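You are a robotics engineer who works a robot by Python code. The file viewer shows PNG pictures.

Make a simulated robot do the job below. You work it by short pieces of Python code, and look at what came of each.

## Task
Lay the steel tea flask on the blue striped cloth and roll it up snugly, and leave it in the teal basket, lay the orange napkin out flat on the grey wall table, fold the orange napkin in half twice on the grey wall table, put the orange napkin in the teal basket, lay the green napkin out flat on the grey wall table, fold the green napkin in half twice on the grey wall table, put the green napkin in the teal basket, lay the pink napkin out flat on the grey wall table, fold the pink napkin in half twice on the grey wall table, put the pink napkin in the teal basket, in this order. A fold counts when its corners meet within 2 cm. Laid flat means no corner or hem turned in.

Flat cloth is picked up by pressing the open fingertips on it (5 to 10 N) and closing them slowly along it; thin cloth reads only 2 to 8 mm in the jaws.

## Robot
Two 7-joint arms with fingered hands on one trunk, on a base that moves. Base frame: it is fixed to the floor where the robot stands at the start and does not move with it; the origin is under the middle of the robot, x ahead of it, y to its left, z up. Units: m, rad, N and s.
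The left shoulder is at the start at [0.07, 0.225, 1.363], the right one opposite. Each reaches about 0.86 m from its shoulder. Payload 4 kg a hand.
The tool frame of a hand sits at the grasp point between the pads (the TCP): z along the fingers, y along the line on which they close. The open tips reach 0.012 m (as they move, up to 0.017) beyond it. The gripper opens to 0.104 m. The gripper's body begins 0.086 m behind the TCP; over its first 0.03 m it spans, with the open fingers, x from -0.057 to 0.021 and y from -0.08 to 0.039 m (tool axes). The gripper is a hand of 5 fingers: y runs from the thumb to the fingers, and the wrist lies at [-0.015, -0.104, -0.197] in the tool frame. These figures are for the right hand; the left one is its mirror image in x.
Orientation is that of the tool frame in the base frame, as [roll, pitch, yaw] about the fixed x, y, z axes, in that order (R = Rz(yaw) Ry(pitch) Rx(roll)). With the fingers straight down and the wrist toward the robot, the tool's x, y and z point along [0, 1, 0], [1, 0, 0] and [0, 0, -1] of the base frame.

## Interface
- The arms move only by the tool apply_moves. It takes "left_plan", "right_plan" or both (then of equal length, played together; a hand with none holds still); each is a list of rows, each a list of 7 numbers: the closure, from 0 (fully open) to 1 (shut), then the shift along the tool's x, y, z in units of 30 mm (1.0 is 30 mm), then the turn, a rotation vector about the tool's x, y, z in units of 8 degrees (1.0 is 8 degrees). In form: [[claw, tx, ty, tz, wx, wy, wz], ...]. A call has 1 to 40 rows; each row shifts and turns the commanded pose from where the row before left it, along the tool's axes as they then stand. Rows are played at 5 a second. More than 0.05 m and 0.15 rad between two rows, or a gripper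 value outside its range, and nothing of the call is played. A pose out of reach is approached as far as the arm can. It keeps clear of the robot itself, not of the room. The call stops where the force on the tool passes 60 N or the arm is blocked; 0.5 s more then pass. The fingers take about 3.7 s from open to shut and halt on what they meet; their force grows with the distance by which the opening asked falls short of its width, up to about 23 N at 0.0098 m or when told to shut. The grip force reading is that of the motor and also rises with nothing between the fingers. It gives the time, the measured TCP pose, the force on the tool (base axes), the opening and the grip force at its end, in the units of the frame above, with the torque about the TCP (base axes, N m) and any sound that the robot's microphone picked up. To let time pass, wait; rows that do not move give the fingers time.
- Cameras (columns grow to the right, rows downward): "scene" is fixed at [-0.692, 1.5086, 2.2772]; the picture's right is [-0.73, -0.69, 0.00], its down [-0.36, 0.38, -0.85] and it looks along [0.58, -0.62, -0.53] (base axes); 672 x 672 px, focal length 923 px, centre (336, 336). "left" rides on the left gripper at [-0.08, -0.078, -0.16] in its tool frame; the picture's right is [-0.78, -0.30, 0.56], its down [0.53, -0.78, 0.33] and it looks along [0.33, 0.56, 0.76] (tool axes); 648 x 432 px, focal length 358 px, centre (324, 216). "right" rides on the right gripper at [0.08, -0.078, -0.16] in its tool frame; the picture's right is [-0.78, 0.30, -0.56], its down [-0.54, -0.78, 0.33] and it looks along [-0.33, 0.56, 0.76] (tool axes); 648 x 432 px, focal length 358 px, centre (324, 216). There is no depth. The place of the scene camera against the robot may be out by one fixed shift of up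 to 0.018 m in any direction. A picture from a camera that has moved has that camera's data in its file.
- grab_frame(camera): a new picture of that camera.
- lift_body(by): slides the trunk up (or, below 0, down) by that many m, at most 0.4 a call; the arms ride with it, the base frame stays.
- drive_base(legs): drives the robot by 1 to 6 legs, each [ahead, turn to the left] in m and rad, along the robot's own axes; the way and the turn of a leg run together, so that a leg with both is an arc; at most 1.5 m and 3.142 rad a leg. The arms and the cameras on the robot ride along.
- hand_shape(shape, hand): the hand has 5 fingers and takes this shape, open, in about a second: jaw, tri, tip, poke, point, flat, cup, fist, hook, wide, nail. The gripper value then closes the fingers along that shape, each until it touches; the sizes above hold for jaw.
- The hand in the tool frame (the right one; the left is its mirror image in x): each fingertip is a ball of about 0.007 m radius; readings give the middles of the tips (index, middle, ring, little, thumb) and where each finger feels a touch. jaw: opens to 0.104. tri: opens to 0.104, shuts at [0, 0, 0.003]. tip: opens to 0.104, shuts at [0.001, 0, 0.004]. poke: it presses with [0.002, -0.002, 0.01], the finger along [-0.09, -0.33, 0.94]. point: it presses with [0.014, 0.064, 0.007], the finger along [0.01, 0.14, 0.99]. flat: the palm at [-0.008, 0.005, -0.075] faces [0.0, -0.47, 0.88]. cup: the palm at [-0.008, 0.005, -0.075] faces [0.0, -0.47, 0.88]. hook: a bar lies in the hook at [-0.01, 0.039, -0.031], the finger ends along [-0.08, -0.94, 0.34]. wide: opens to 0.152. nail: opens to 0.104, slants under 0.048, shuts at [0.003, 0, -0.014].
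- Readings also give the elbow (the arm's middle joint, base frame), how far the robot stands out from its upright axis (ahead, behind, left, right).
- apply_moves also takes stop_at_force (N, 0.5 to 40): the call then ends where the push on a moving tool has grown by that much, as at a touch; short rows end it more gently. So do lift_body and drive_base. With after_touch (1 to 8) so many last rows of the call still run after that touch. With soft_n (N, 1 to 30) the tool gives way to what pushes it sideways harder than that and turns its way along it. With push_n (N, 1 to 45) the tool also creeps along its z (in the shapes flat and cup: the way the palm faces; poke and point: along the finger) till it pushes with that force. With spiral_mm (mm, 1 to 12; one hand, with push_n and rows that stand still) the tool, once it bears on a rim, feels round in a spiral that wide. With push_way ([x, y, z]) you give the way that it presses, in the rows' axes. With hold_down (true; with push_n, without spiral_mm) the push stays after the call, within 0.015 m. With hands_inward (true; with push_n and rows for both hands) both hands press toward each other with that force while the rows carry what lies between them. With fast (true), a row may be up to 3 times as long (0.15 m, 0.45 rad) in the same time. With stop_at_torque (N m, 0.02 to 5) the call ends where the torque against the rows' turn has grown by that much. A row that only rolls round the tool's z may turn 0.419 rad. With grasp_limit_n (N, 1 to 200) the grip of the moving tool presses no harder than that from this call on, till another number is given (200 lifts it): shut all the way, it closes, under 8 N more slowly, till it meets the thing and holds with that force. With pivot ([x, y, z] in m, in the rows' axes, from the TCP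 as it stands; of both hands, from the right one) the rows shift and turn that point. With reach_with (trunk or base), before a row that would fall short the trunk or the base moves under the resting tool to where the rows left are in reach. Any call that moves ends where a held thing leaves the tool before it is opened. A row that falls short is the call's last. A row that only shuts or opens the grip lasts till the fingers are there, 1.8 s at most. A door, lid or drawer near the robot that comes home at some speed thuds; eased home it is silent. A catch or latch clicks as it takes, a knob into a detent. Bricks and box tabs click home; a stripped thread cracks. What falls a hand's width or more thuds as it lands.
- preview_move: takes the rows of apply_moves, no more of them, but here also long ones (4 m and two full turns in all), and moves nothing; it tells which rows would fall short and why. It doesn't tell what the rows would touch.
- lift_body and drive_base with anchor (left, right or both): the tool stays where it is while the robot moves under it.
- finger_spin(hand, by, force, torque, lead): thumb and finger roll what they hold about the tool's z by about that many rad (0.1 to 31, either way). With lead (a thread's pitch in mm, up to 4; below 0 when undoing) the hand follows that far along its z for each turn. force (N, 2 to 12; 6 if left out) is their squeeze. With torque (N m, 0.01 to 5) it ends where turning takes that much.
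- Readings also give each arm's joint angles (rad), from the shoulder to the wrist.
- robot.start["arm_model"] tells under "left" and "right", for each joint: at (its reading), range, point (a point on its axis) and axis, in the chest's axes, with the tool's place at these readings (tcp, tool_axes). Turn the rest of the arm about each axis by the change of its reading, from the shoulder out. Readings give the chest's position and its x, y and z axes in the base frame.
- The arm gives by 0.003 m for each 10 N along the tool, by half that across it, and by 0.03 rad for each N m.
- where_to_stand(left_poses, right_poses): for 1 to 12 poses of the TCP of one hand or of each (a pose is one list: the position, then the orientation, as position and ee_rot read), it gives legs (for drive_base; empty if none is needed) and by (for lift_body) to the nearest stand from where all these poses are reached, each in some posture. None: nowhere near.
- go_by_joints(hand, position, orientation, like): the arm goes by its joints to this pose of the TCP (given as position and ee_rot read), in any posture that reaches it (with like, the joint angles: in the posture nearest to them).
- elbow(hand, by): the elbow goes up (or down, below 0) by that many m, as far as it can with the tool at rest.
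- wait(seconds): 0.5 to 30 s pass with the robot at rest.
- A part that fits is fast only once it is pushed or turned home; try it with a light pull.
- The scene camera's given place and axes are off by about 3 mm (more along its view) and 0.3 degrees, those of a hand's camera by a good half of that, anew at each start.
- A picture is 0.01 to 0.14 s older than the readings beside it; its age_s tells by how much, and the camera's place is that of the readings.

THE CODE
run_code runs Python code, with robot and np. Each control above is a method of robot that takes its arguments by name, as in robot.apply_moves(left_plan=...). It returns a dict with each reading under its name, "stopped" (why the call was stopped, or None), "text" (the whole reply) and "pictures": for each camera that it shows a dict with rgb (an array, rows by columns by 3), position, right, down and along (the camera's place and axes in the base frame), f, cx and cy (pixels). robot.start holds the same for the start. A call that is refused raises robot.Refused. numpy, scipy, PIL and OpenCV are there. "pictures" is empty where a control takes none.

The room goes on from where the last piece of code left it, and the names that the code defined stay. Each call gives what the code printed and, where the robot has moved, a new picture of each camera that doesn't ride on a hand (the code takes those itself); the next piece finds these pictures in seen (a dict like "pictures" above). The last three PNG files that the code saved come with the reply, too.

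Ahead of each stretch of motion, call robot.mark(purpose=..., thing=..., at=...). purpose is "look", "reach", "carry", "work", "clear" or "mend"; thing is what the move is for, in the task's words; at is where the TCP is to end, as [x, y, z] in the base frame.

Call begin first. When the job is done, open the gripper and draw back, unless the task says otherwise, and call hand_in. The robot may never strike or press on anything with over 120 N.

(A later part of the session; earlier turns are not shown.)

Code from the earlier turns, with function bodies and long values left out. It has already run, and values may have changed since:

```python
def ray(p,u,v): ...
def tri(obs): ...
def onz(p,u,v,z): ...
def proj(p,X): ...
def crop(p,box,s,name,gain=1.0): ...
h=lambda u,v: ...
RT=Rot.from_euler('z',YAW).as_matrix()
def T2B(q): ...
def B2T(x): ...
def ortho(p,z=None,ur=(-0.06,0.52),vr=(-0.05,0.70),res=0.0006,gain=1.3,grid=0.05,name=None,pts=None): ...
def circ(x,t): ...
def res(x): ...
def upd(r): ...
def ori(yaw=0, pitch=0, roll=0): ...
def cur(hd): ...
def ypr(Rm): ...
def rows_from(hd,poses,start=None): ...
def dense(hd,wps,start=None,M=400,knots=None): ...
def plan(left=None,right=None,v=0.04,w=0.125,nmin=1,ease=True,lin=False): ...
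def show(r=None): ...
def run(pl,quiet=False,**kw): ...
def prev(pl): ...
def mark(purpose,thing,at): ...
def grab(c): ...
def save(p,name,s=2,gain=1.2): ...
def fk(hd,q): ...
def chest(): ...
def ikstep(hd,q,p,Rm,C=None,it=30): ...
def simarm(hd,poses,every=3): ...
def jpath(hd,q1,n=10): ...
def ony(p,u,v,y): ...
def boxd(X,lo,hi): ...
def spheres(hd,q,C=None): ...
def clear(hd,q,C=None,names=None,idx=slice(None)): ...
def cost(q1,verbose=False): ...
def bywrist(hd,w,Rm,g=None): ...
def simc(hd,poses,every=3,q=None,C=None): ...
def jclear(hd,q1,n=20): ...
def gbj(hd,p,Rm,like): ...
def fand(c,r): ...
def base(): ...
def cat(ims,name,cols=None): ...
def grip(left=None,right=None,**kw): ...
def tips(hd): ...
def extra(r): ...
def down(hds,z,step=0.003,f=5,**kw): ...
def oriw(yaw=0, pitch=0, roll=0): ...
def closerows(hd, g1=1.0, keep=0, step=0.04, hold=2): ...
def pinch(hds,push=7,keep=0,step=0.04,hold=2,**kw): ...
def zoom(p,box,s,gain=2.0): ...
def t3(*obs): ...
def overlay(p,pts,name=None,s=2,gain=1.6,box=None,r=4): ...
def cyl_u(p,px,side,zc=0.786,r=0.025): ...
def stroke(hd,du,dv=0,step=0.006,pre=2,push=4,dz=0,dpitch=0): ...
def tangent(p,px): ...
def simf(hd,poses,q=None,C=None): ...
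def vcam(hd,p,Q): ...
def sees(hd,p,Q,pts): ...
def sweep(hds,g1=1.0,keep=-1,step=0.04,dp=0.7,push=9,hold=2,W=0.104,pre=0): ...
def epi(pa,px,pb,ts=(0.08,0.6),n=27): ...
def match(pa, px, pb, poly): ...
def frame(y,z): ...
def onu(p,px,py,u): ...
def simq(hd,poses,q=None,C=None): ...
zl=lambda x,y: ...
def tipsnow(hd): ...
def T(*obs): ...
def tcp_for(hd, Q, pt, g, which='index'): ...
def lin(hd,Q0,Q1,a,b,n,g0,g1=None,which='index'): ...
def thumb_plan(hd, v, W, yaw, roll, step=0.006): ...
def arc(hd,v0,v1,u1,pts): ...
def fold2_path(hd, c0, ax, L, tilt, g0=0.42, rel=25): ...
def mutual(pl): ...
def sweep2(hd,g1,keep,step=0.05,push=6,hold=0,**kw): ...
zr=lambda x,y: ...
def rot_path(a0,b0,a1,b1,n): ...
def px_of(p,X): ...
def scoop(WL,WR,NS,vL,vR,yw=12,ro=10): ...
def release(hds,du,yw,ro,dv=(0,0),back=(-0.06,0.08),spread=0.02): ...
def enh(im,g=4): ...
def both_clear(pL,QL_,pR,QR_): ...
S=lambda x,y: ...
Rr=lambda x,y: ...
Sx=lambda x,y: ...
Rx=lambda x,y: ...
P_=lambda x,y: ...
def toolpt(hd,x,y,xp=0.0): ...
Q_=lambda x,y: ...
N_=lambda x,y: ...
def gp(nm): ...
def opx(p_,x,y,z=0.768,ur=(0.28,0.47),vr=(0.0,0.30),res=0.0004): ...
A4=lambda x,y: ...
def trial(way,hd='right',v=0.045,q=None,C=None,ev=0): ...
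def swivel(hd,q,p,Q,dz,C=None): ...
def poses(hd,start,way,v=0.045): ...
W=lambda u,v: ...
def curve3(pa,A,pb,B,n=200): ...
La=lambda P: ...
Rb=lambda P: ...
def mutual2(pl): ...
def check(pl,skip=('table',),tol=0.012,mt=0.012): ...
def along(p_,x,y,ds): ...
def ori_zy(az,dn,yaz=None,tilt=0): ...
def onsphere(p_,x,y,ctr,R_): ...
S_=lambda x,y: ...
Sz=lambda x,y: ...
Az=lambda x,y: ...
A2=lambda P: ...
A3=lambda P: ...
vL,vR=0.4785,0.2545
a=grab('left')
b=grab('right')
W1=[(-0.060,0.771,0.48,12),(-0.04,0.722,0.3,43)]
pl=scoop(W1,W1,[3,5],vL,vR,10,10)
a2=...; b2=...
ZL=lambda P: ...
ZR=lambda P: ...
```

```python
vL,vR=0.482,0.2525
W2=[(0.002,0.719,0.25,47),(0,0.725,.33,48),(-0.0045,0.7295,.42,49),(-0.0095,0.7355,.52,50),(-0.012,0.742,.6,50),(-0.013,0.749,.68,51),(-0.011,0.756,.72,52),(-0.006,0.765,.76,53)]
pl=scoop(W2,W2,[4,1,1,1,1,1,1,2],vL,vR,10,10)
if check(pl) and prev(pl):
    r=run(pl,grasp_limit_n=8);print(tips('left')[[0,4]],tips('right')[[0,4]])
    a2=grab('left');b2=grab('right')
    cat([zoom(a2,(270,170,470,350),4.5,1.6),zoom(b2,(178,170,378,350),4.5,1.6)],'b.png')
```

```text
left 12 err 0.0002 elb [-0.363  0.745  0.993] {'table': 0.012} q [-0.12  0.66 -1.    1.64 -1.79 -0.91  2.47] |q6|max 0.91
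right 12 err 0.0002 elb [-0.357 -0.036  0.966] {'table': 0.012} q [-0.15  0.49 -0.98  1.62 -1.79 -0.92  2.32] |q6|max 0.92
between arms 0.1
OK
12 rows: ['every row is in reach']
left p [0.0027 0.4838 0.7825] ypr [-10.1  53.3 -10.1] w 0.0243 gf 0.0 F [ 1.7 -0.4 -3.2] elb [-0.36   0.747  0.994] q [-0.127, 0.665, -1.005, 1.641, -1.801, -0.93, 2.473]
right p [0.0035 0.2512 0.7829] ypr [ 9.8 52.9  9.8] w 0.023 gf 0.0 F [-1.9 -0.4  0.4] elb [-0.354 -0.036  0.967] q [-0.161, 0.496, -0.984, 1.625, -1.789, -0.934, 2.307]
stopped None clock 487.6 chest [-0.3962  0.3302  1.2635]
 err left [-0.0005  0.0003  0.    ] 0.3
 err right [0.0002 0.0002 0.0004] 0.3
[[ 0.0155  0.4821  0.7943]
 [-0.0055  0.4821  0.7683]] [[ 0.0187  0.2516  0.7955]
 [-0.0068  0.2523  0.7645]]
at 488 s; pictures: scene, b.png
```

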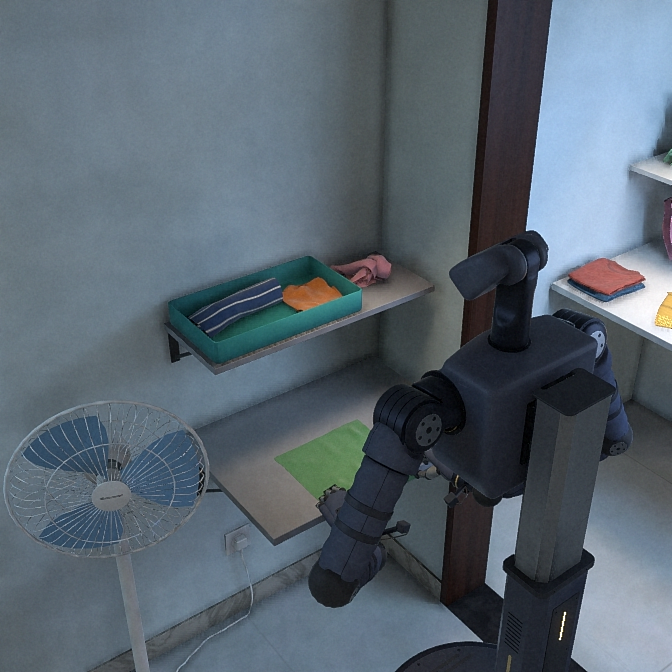

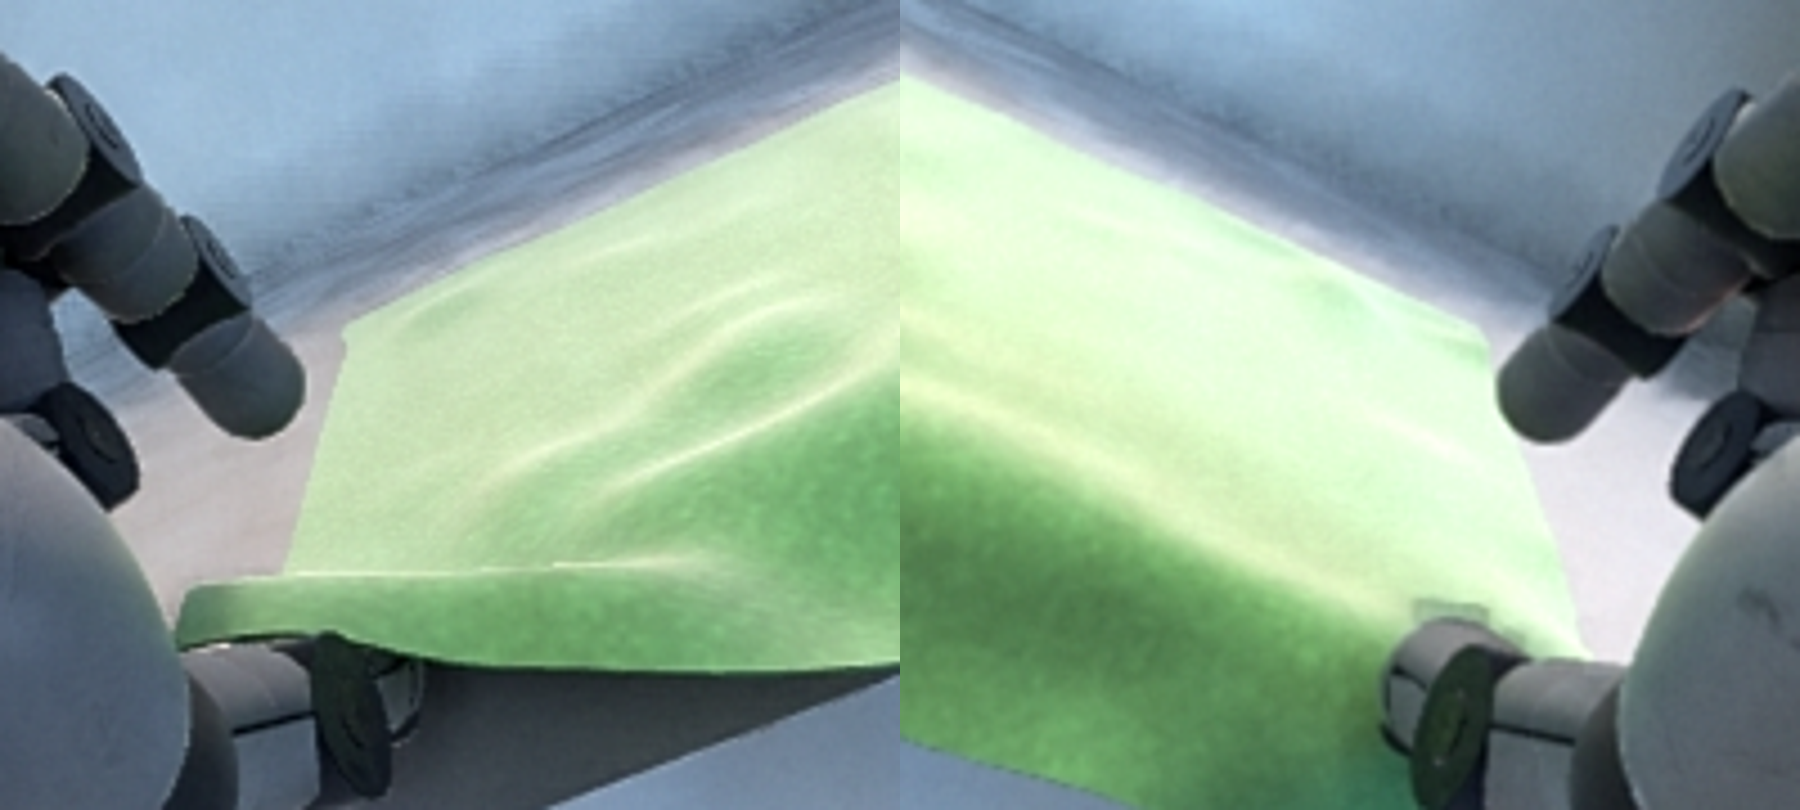

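```python
mark('mend','green napkin',(0.0,0.2525,0.775))
pl=scoop([(-0.0045,0.768,1.0,53),(-0.0045,0.768,1.0,53),(-0.0045,0.768,1.0,53)],[(-0.032,0.755,0.6,50),(-0.03,0.722,0.35,47),(-0.002,0.719,0.25,47)],[3,3,3],vL,vR,10,10)
r=run(pl,grasp_limit_n=8);print(tips('left')[[0,4]],tips('right')[[0,4]])
a2=grab('left');b3=grab('right')
cat([zoom(a2,(270,170,470,350),4.5,1.6),zoom(b3,(178,200,378,380),4.5,1.6)],'b.png')
```

```text
left p [-0.0025  0.4831  0.7758] ypr [-10.   52.9  -9.9] w 0.0 gf 7.9 F [ 1.8 -0.5 -2.1] elb [-0.361  0.745  0.993] q [-0.133, 0.66, -1.014, 1.625, -1.81, -0.939, 2.478]
right p [0.0278 0.2514 0.7545] ypr [ 9.9 47.4  9.9] w 0.0783 gf 0.0 F [-0.2 -0.6  0.5] elb [-0.337 -0.029  0.963] q [-0.103, 0.475, -0.963, 1.557, -1.693, -0.822, 2.29]
stopped None clock 490.1 chest [-0.396   0.3304  1.2635]
 err left [ 0.0004 -0.      0.0002] 0.2
 err right [ 0.0004  0.     -0.    ] 0.5
[[ 0.0039  0.4808  0.7776]
 [-0.0036  0.482   0.7678]] [[ 0.0629  0.2513  0.7858]
 [-0.002   0.2524  0.718 ]]
at 490 s; pictures: scene, b.png
```

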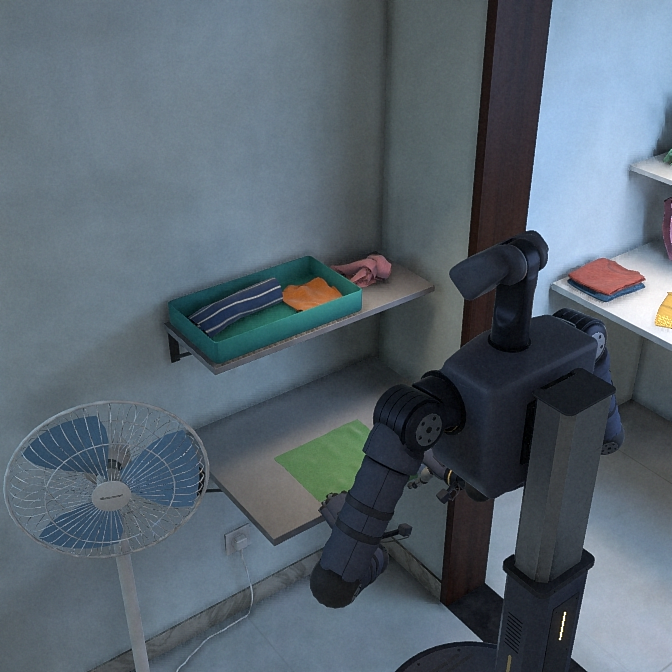

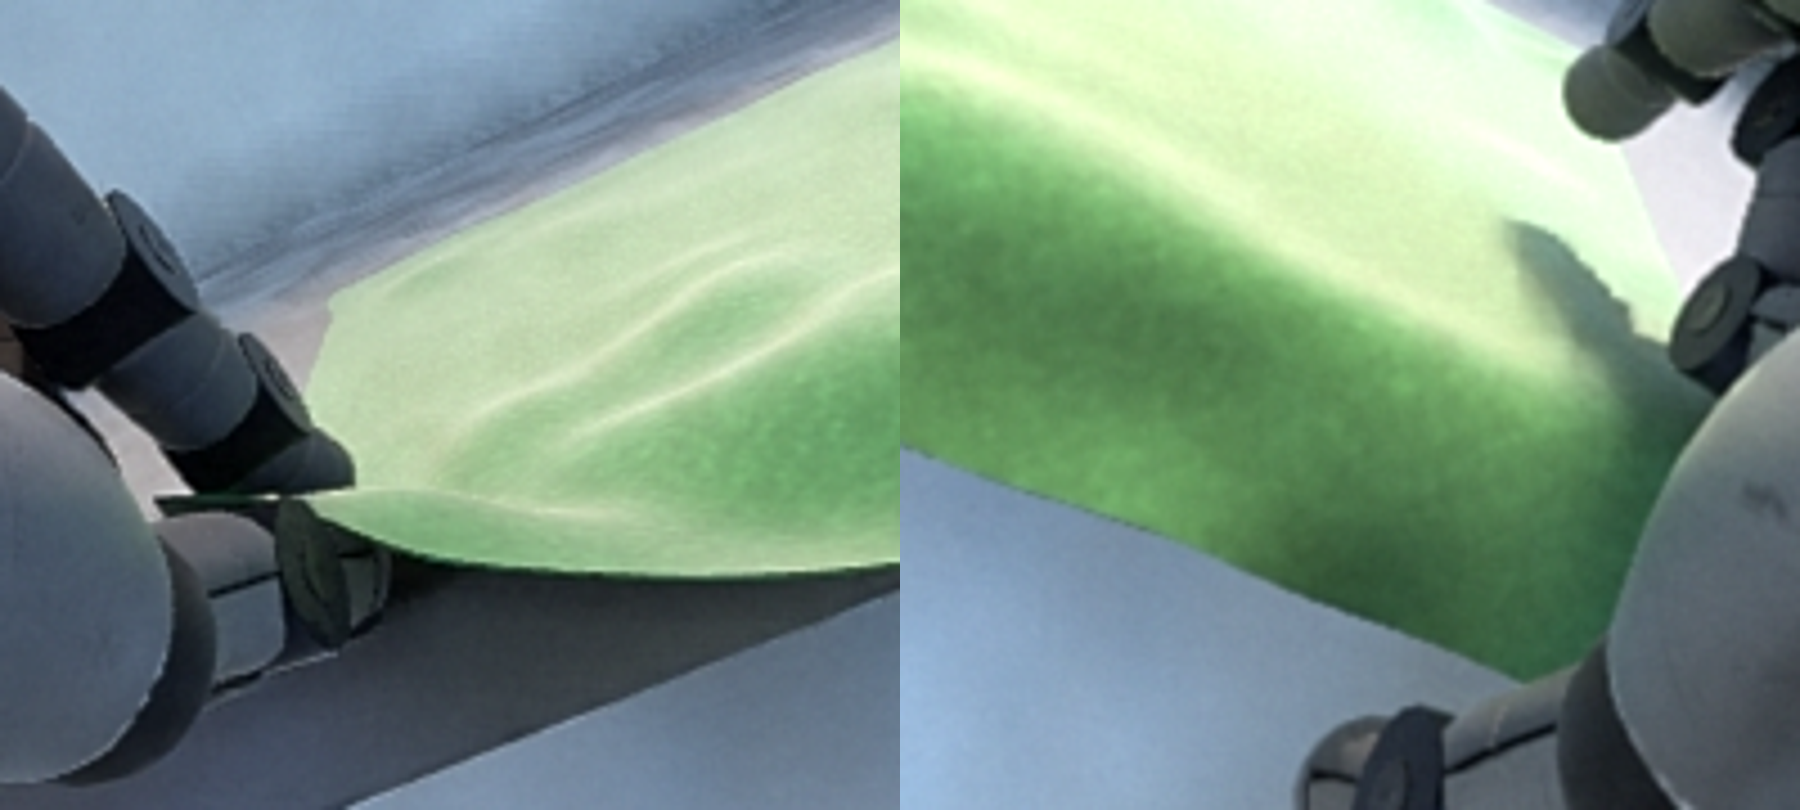

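```python
for x,y in[(1520,682),(1350,610),(1180,543),(1000,480)]:
    o,d=ray(b3,178+(x-900)/4.5,200+y/4.5);o=B2T(o);d=RT.T@d
    print([(o+d*(u-o[0])/d[0]).round(3).tolist() for u in(-0.004,-0.01,-0.016)])
print(B2T(b3['position']))
ZZ=lambda P,y0:[(178+(x-900)/4.5,y0+y/4.5) for x,y in P]
print(curve3(b2,ZZ([(900,742),(1000,768),(1130,805)],170),b3,ZZ([(1520,682),(1350,610),(1180,543),(1000,480),(900,447)],200)).round(3))
# edge of the table in this picture
print([proj(b3,T2B(np.array([0,v,z]))).round(0) for v in (0.25,0.3) for z in (0.7605,0.7366)])
save(b3,'b.png',2,1.6)
```

```text
[[-0.004, 0.243, 0.735], [-0.01, 0.245, 0.738], [-0.016, 0.247, 0.742]]
[[-0.004, 0.263, 0.735], [-0.01, 0.264, 0.738], [-0.016, 0.265, 0.742]]
[[-0.004, 0.281, 0.734], [-0.01, 0.281, 0.738], [-0.016, 0.282, 0.741]]
[[-0.004, 0.3, 0.733], [-0.01, 0.299, 0.737], [-0.016, 0.299, 0.74]]
[-0.153   0.2911  0.8185]
[[ 0.038  0.308  0.708  0.   ]
 [ 0.008  0.295  0.727  0.   ]
 [-0.006  0.28   0.735  0.   ]]
[array([328., 296.]), array([305., 338.]), array([227., 250.]), array([205., 296.])]
at 490 s; pictures: b.png
```

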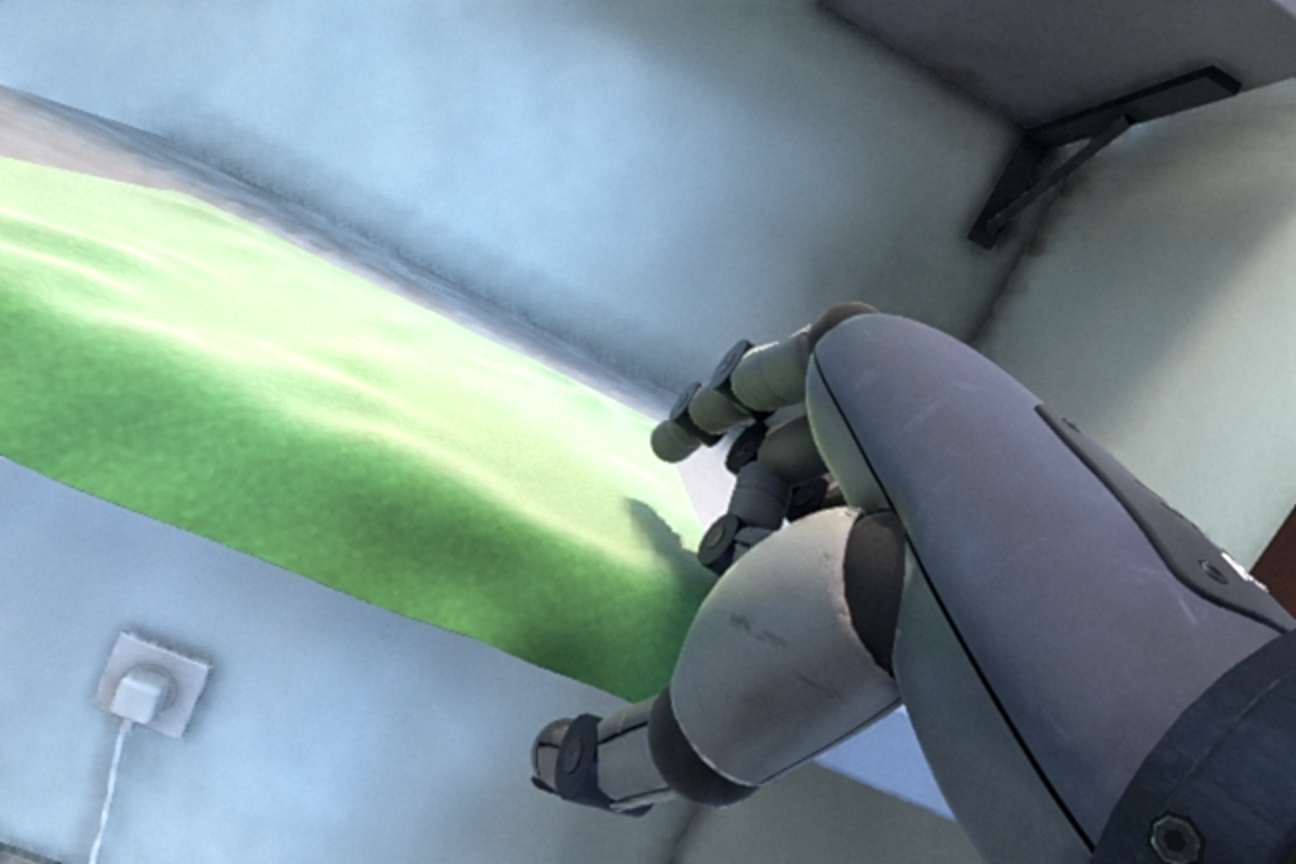

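```python
W3=[(0.004,0.7215,0.30,52),(0.002,0.7275,.35,54),(-0.006,0.731,.43,55),(-0.0115,0.739,.53,55)]
pl=scoop(None,W3,[2,2,3,3],None,vR,10,10)
for p,Q,g in pl['right']: y=0.052*(1-g)+0.007;print((p+Q@[0,y,0.0036]).round(3),end=' ')
if check(pl) and prev(pl):
    r=run(pl);print(tips('right')[[0,4]])
    b3=grab('right')
    cat([zoom(b3,(178,200,378,400),4.5,1.6)],'b.png')
```

```text
[0.06  0.251 0.787] [0.059 0.25  0.789] [0.055 0.25  0.791] [0.051 0.25  0.793] [0.047 0.25  0.792] [0.042 0.25  0.791] [0.037 0.25  0.79 ] [0.033 0.25  0.79 ] [0.029 0.25  0.79 ] [0.026 0.25  0.79 ] right 10 err 0.0001 elb [-0.349 -0.027  0.961] {'table': 0.012} q [-0.12  0.47 -1.01  1.51 -1.85 -0.98  2.41] |q6|max 0.98
between arms 0.1
OK
10 rows: ['every row is in reach']
left p [-0.0025  0.4831  0.7759] ypr [-10.   52.9  -9.9] w 0.0 gf 7.7 F [ 1.9 -1.6 -2.6] elb [-0.361  0.745  0.993] q [-0.133, 0.66, -1.014, 1.625, -1.81, -0.939, 2.478]
right p [0.0036 0.2504 0.7663] ypr [10.  55.  10.2] w 0.0488 gf 0.0 F [ 0.  -0.1  0.1] elb [-0.346 -0.028  0.963] q [-0.129, 0.471, -1.021, 1.517, -1.859, -0.995, 2.416]
stopped None clock 492.8 chest [-0.3961  0.3304  1.2635]
 err right [-0.0005  0.     -0.0001] 0.2
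[[ 0.0257  0.2499  0.789 ]
 [-0.0126  0.2521  0.7381]]
at 494 s; pictures: scene, b.png
```

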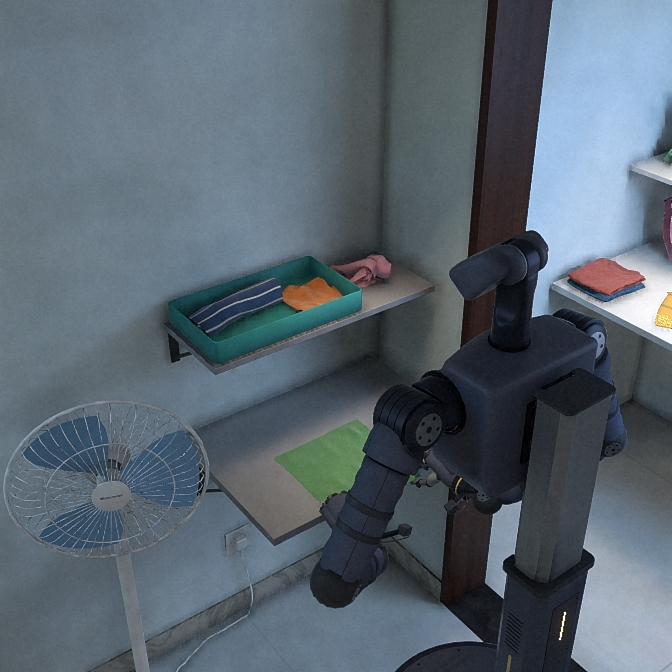

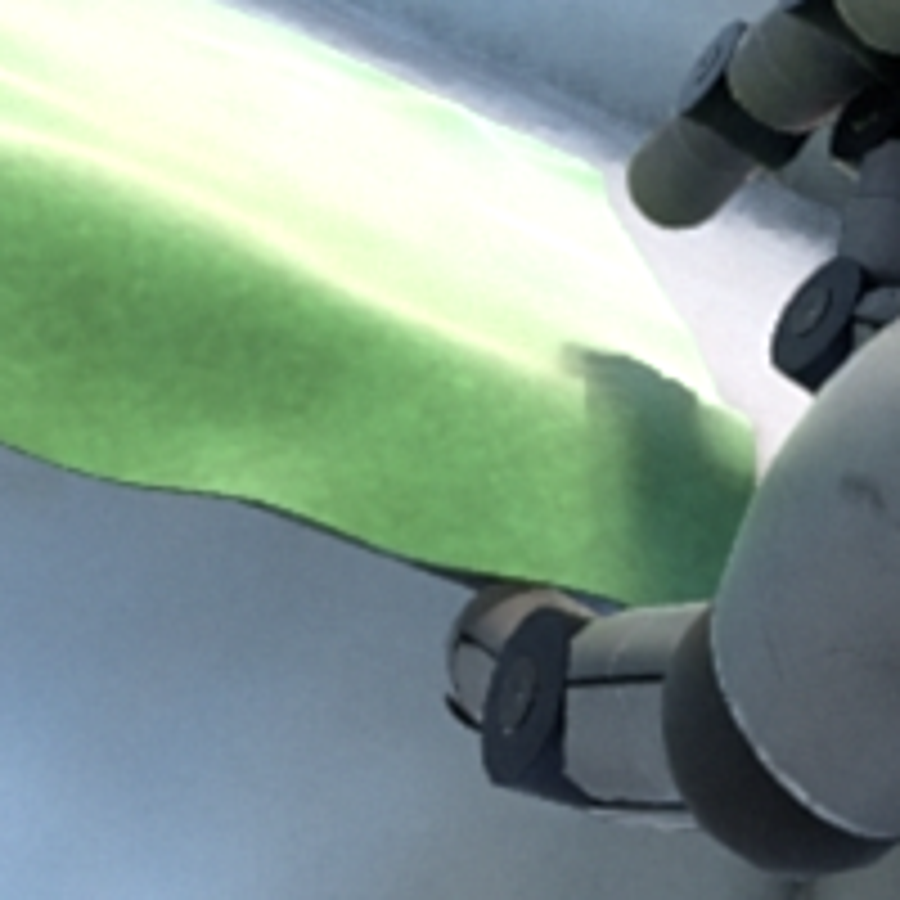

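```python
W3=[(-0.0145,0.748,0.62,55),(-0.0125,0.757,.70,55),(-0.006,0.7655,.77,54)]
pl=scoop(None,W3,[2,2,2],None,vR,10,10)
r=run(pl);print(tips('right')[[0,4]])
b3=grab('right')
cat([zoom(b3,(178,170,378,370),4.5,1.6)],'b.png')
```

```text
left p [-0.0026  0.4831  0.7759] ypr [-10.   52.9  -9.9] w 0.0 gf 7.7 F [ 2.1 -1.4 -2.6] elb [-0.361  0.745  0.993] q [-0.133, 0.66, -1.014, 1.625, -1.81, -0.939, 2.478]
right p [0.0026 0.2508 0.783 ] ypr [10.3 54.  10. ] w 0.0266 gf 0.3 F [ 0.  -1.6 -1.2] elb [-0.352 -0.037  0.968] q [-0.152, 0.501, -1.0, 1.611, -1.812, -0.953, 2.339]
stopped None clock 498.9 chest [-0.3961  0.3304  1.2635]
 err right [-0.0001 -0.0002  0.0003] 0.3
[[ 0.0159  0.2521  0.7956]
 [-0.0078  0.2519  0.7669]]
at 500 s; pictures: scene, b.png
```

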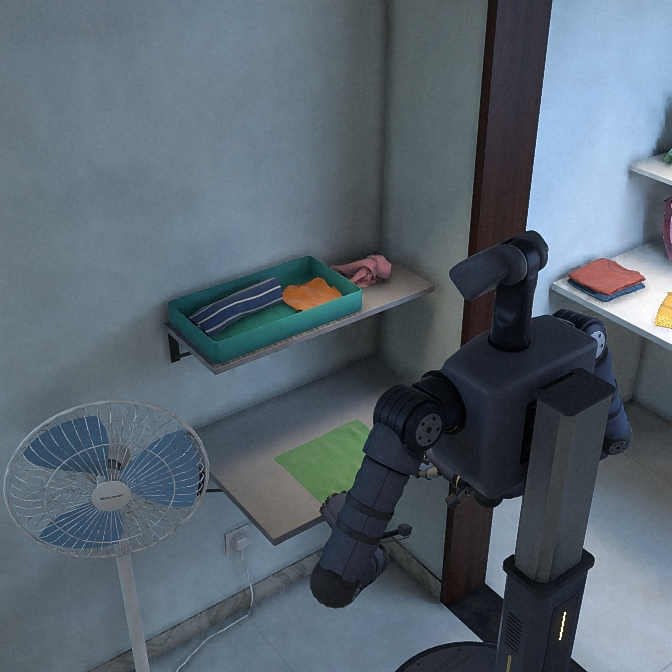

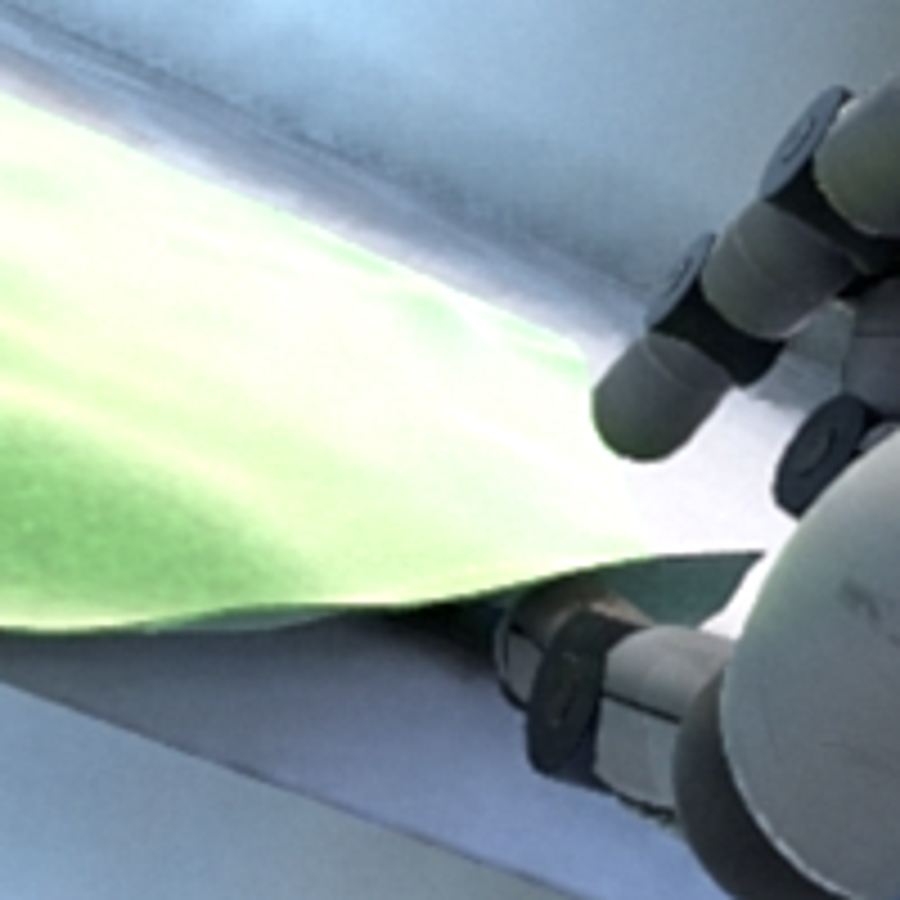

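```python
pl=scoop(None,[(-0.0045,0.768,0.9,53),(-0.0045,0.768,1.0,53),(-0.0045,0.768,1.0,53)],[3,2,3],None,vR,10,10)
r=run(pl,grasp_limit_n=8);print(tips('right')[[0,4]])
b3=grab('right');a3=grab('left')
cat([zoom(a3,(270,170,470,370),4.5,1.6),zoom(b3,(178,170,378,370),4.5,1.6)],'b.png')
```

```text
left p [-0.0026  0.4831  0.7759] ypr [-10.   52.9  -9.9] w 0.0 gf 8.3 F [ 1.8 -1.1 -2.5] elb [-0.361  0.745  0.993] q [-0.133, 0.66, -1.014, 1.625, -1.81, -0.939, 2.478]
right p [-0.0031  0.252   0.776 ] ypr [10.1 53.3 10. ] w 0.0 gf 7.8 F [ 1.6 -1.9  0.7] elb [-0.354 -0.036  0.967] q [-0.157, 0.496, -1.007, 1.595, -1.815, -0.958, 2.344]
stopped None clock 505.4 chest [-0.3961  0.3304  1.2635]
 err right [-0.0001  0.0006  0.0004] 0.3
[[ 0.0037  0.2541  0.7786]
 [-0.0036  0.2537  0.769 ]]
at 507 s; pictures: scene, b.png
```

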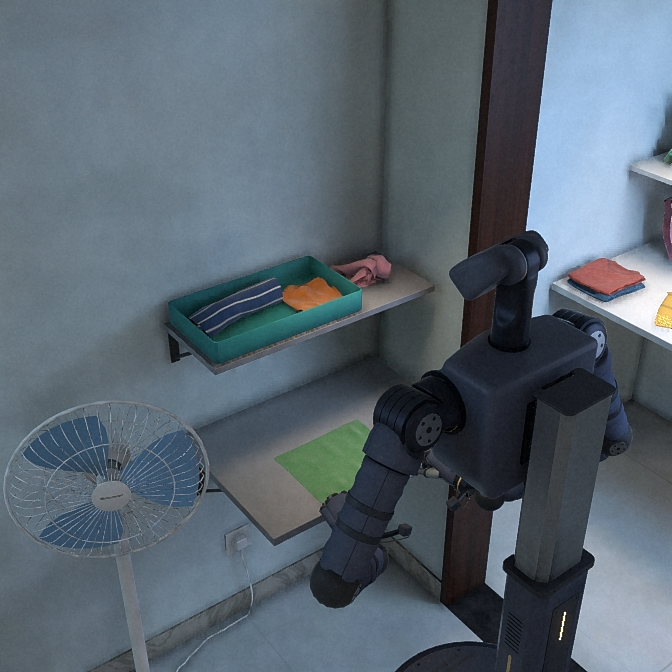

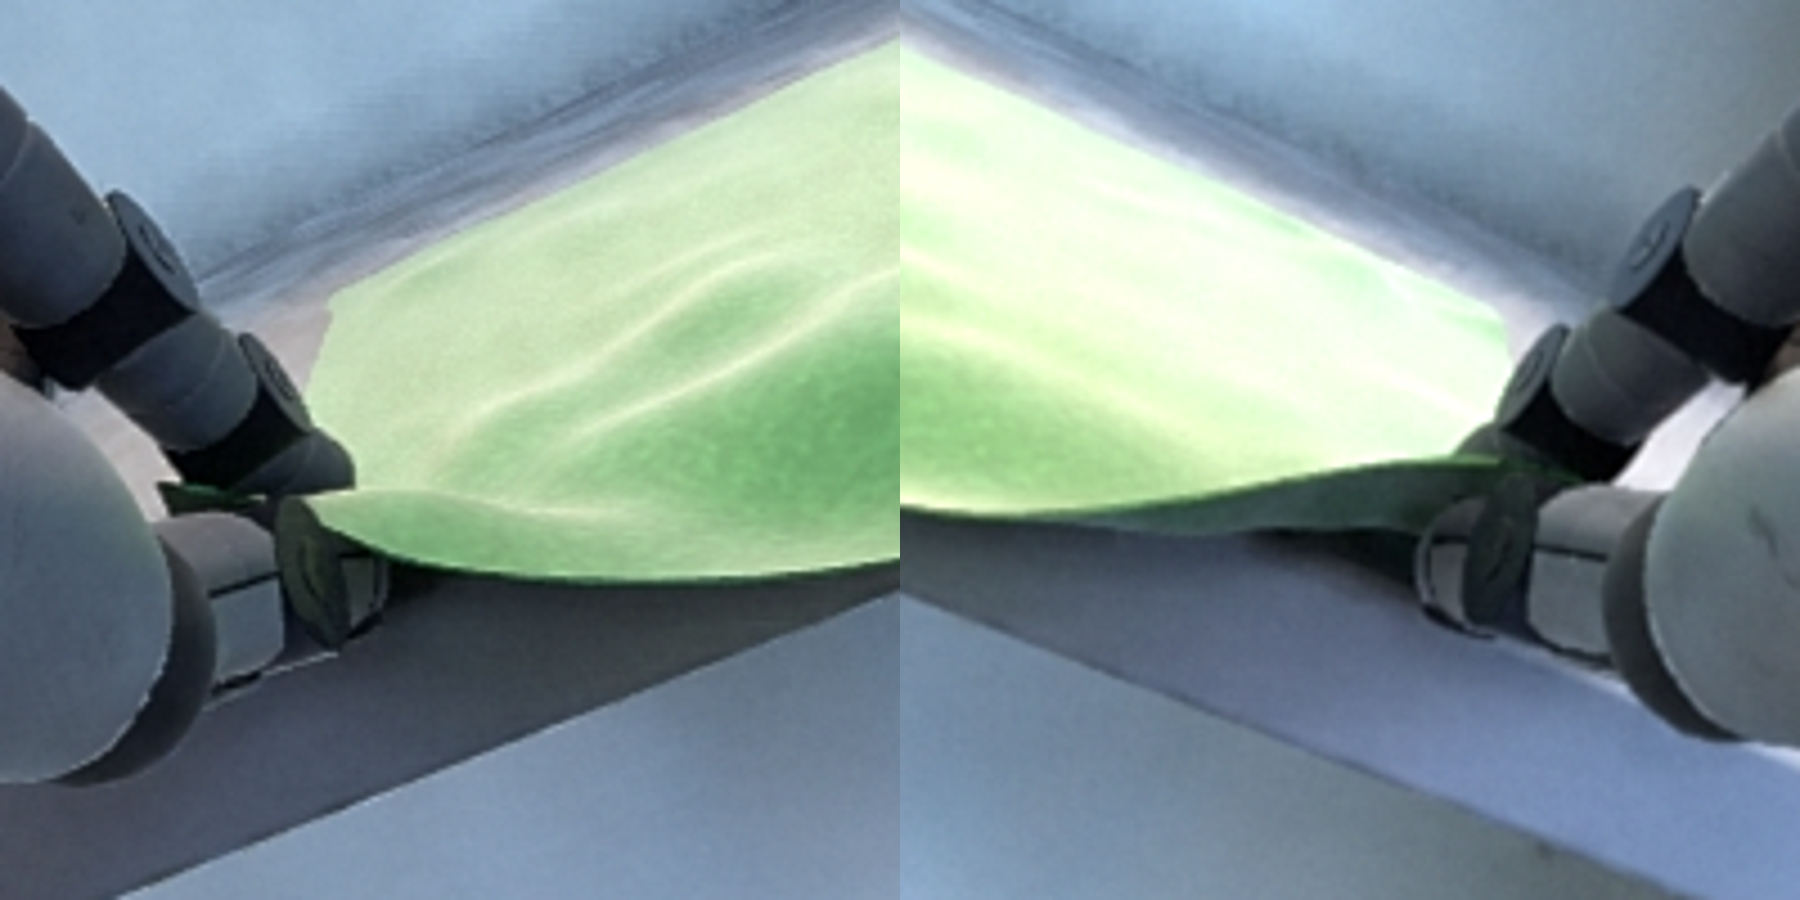

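```python
ARC1=[(0.016,0.808,46,10,10),(0.055,0.845,30,8,11),(0.108,0.858,13,6,12),(0.16,0.835,-2,4,13),(0.197,0.797,-10,3,14)]
def arcp(hd,v0,v1,rows,du=0):
    s=1 if hd=='left' else -1;um=rows[-1][0]
    return [((u+du*u/um,v0+(v1-v0)*min(1,u/(0.7*um)),z),ori(-yw*s,pi,-ro*s),1) for u,z,pi,yw,ro in rows]
pl=plan(left=arcp('left',0.483,0.4825,ARC1),right=arcp('right',0.252,0.2495,ARC1,0.003),v=0.018,w=0.1)
mark('work','green napkin',(0.217,0.366,0.777))
if check(pl) and prev(pl):
    r=run(pl);print(tips('left')[[0,4]],tips('right')[[0,4]])
    a=grab('left');b=grab('right')
    cat([zoom(a,(230,100,550,400),2.9,1.6),zoom(b,(98,100,418,400),2.9,1.6)],'b.png')
    cat([ortho(a,0.762,(0.08,0.30),(0.33,0.55),0.00025,1.5,0.02),ortho(b,0.762,(0.08,0.30),(0.18,0.40),0.00025,1.5,0.02)],'a.png')
```

```text
left 16 err 0.0002 elb [-0.121  0.717  1.073] {'table': 0.014} q [ 0.83  0.54 -1.17  1.27  0.9  -0.85  0.68] |q6|max 0.88
right 16 err 0.0002 elb [-0.118  0.002  1.03 ] {'table': 0.014} q [ 0.69  0.39 -0.91  1.28  0.65 -1.    0.7 ] |q6|max 1.06
between arms 0.1
OK
16 rows: ['every row is in reach']
left p [0.1975 0.482  0.7978] ypr [ -3.1  -9.8 -13.8] w 0.0 gf 7.8 F [-0.3  0.  -2.1] elb [-0.118  0.721  1.073] q [0.826, 0.56, -1.176, 1.306, 0.874, -0.852, 0.712]
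right p [0.2    0.2489 0.7961] ypr [  2.7 -10.2  14. ] w 0.0 gf 7.8 F [0.2 0.  0.8] elb [-0.116 -0.001  1.028] q [0.67, 0.398, -0.904, 1.311, 0.639, -1.011, 0.714]
stopped None clock 511.2 chest [-0.3961  0.3303  1.2632]
 err left [ 0.0005 -0.0005  0.0008] 0.3
 err right [-0.     -0.0006 -0.0009] 0.3
[[0.2012 0.4797 0.7929]
 [0.1899 0.4818 0.7949]] [[0.2052 0.2524 0.7911]
 [0.1955 0.2506 0.793 ]]
at 512 s; pictures: scene, b.png, a.png
```

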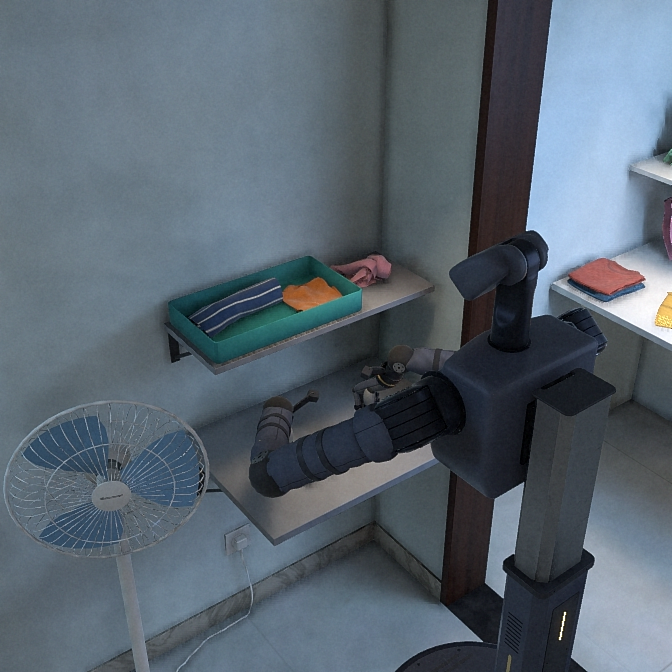

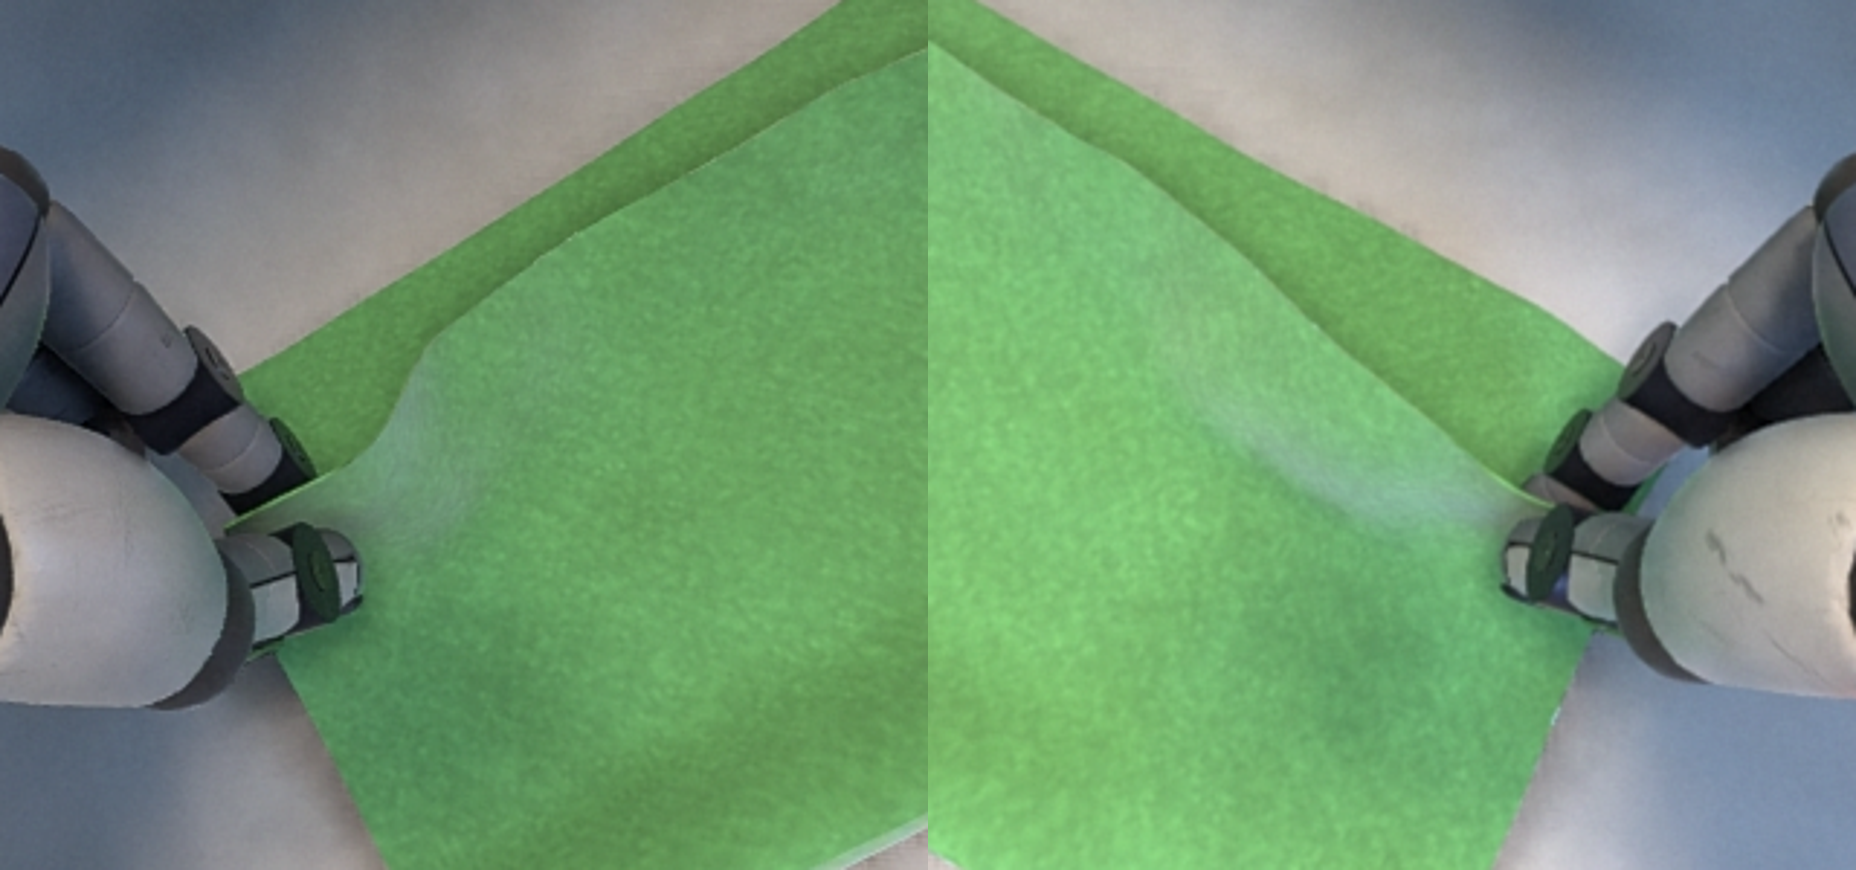

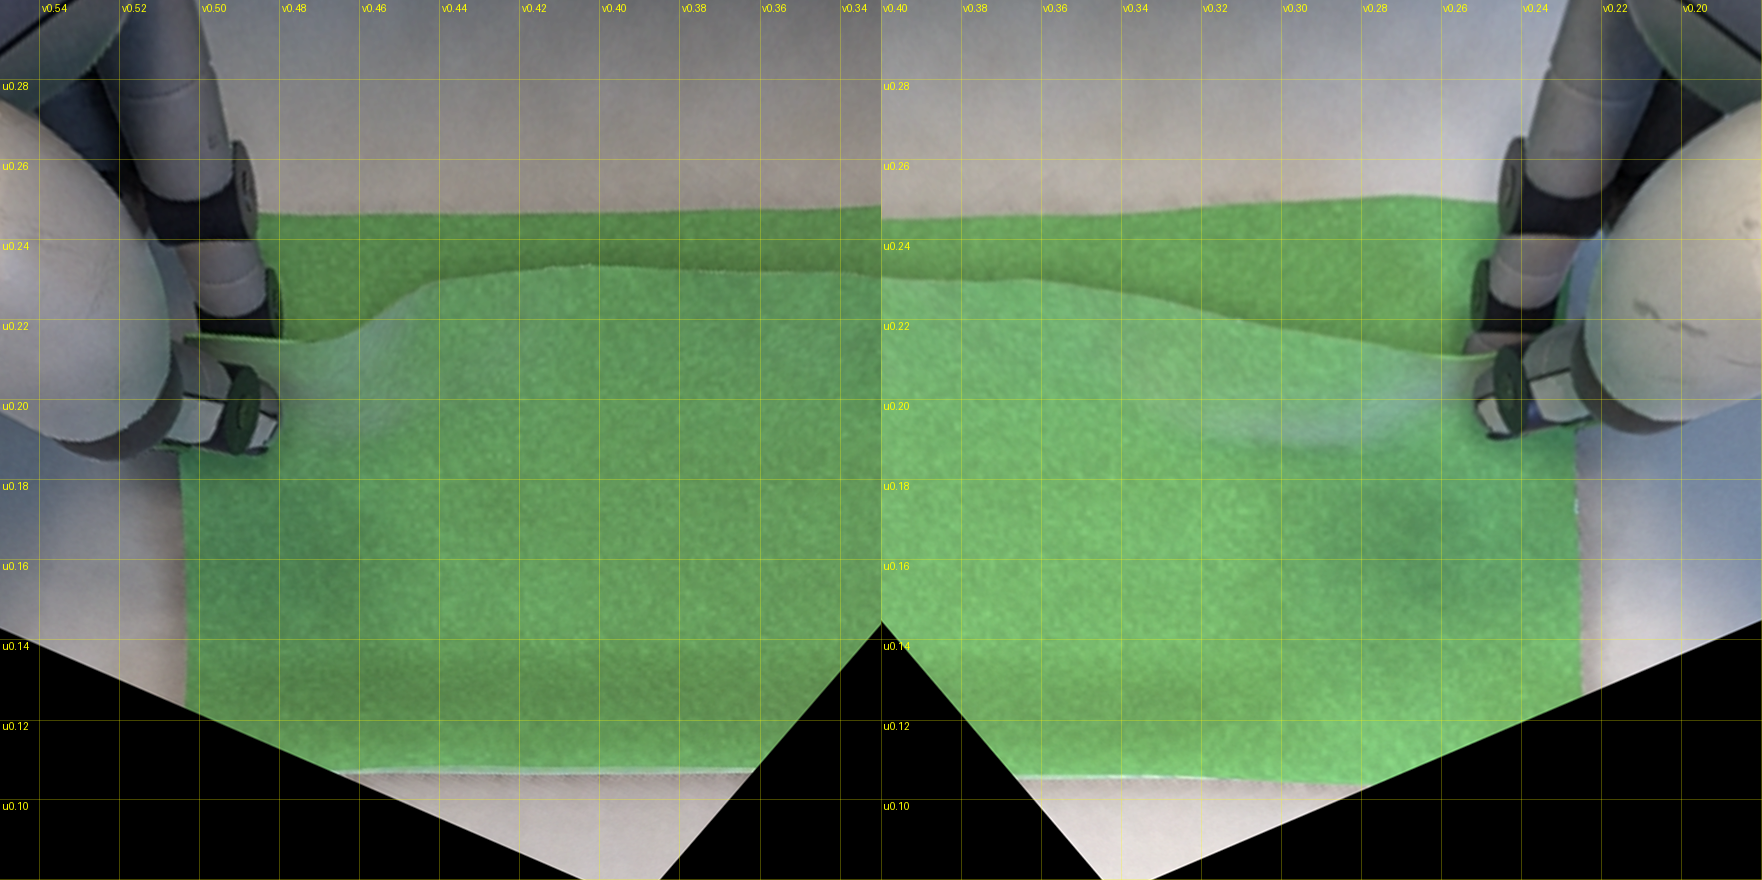

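```python
pl=plan(left=[((0.211,0.482,0.786),ori(-2,-11,-14),1),((0.2175,0.482,0.778),ori(-2,-12,-14),1)],right=[((0.217,0.2495,0.786),ori(2,-11,14),1),((0.2245,0.2495,0.778),ori(2,-12,14),1)],v=0.01)
r=run(pl,quiet=True)
pl=release(['left','right'],[0.0005,0.0005],2,14,back=(-0.08,0.09),spread=0.008)
mark('clear','green napkin',pl['right'][-1][0])
if check(pl):
    r=run(pl)
    a=grab('left');b=grab('right');GF1=(a,b)
    cat([ortho(a,0.764,(0.08,0.30),(0.31,0.54),0.00025,1.6,0.02),ortho(b,0.764,(0.08,0.30),(0.19,0.42),0.00025,1.6,0.02)],'a.png')
    cat([zoom(a,(280,130,480,330),4.6,1.8),zoom(b,(168,130,368,330),4.6,1.8)],'b.png')
```

```text
left 12 err 0.0001 elb [-0.154  0.767  1.088] {'table': -0.008} q [ 0.79  0.73 -1.15  1.71  0.58 -0.96  1.03] |q6|max 0.96
right 12 err 0.0001 elb [-0.142 -0.037  1.03 ] {'shelf': 0.055, 'table': -0.009} q [ 0.62  0.51 -0.9   1.68  0.41 -1.14  0.94] |q6|max 1.14
between arms 0.106
OK
left p [0.162  0.489  0.8675] ypr [ -2.1  -0.2 -11. ] w 0.0513 gf 0.1 F [ 1.1 -0.1 -1.8] elb [-0.152  0.771  1.086] q [0.771, 0.74, -1.14, 1.747, 0.569, -0.981, 1.038]
right p [0.1733 0.2435 0.8664] ypr [ 1.9  0.2 10.9] w 0.0517 gf 0.0 F [ 1.3 -0.4 -1.9] elb [-0.139 -0.039  1.03 ] q [0.606, 0.524, -0.901, 1.716, 0.393, -1.154, 0.963]
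stopped None clock 518.8 chest [-0.3957  0.3305  1.2638]
 err left [-0.0015 -0.0002  0.0007] 0.2
 err right [-0.0006  0.0006  0.0004] 0.3
at 519 s; pictures: scene, a.png, b.png
```

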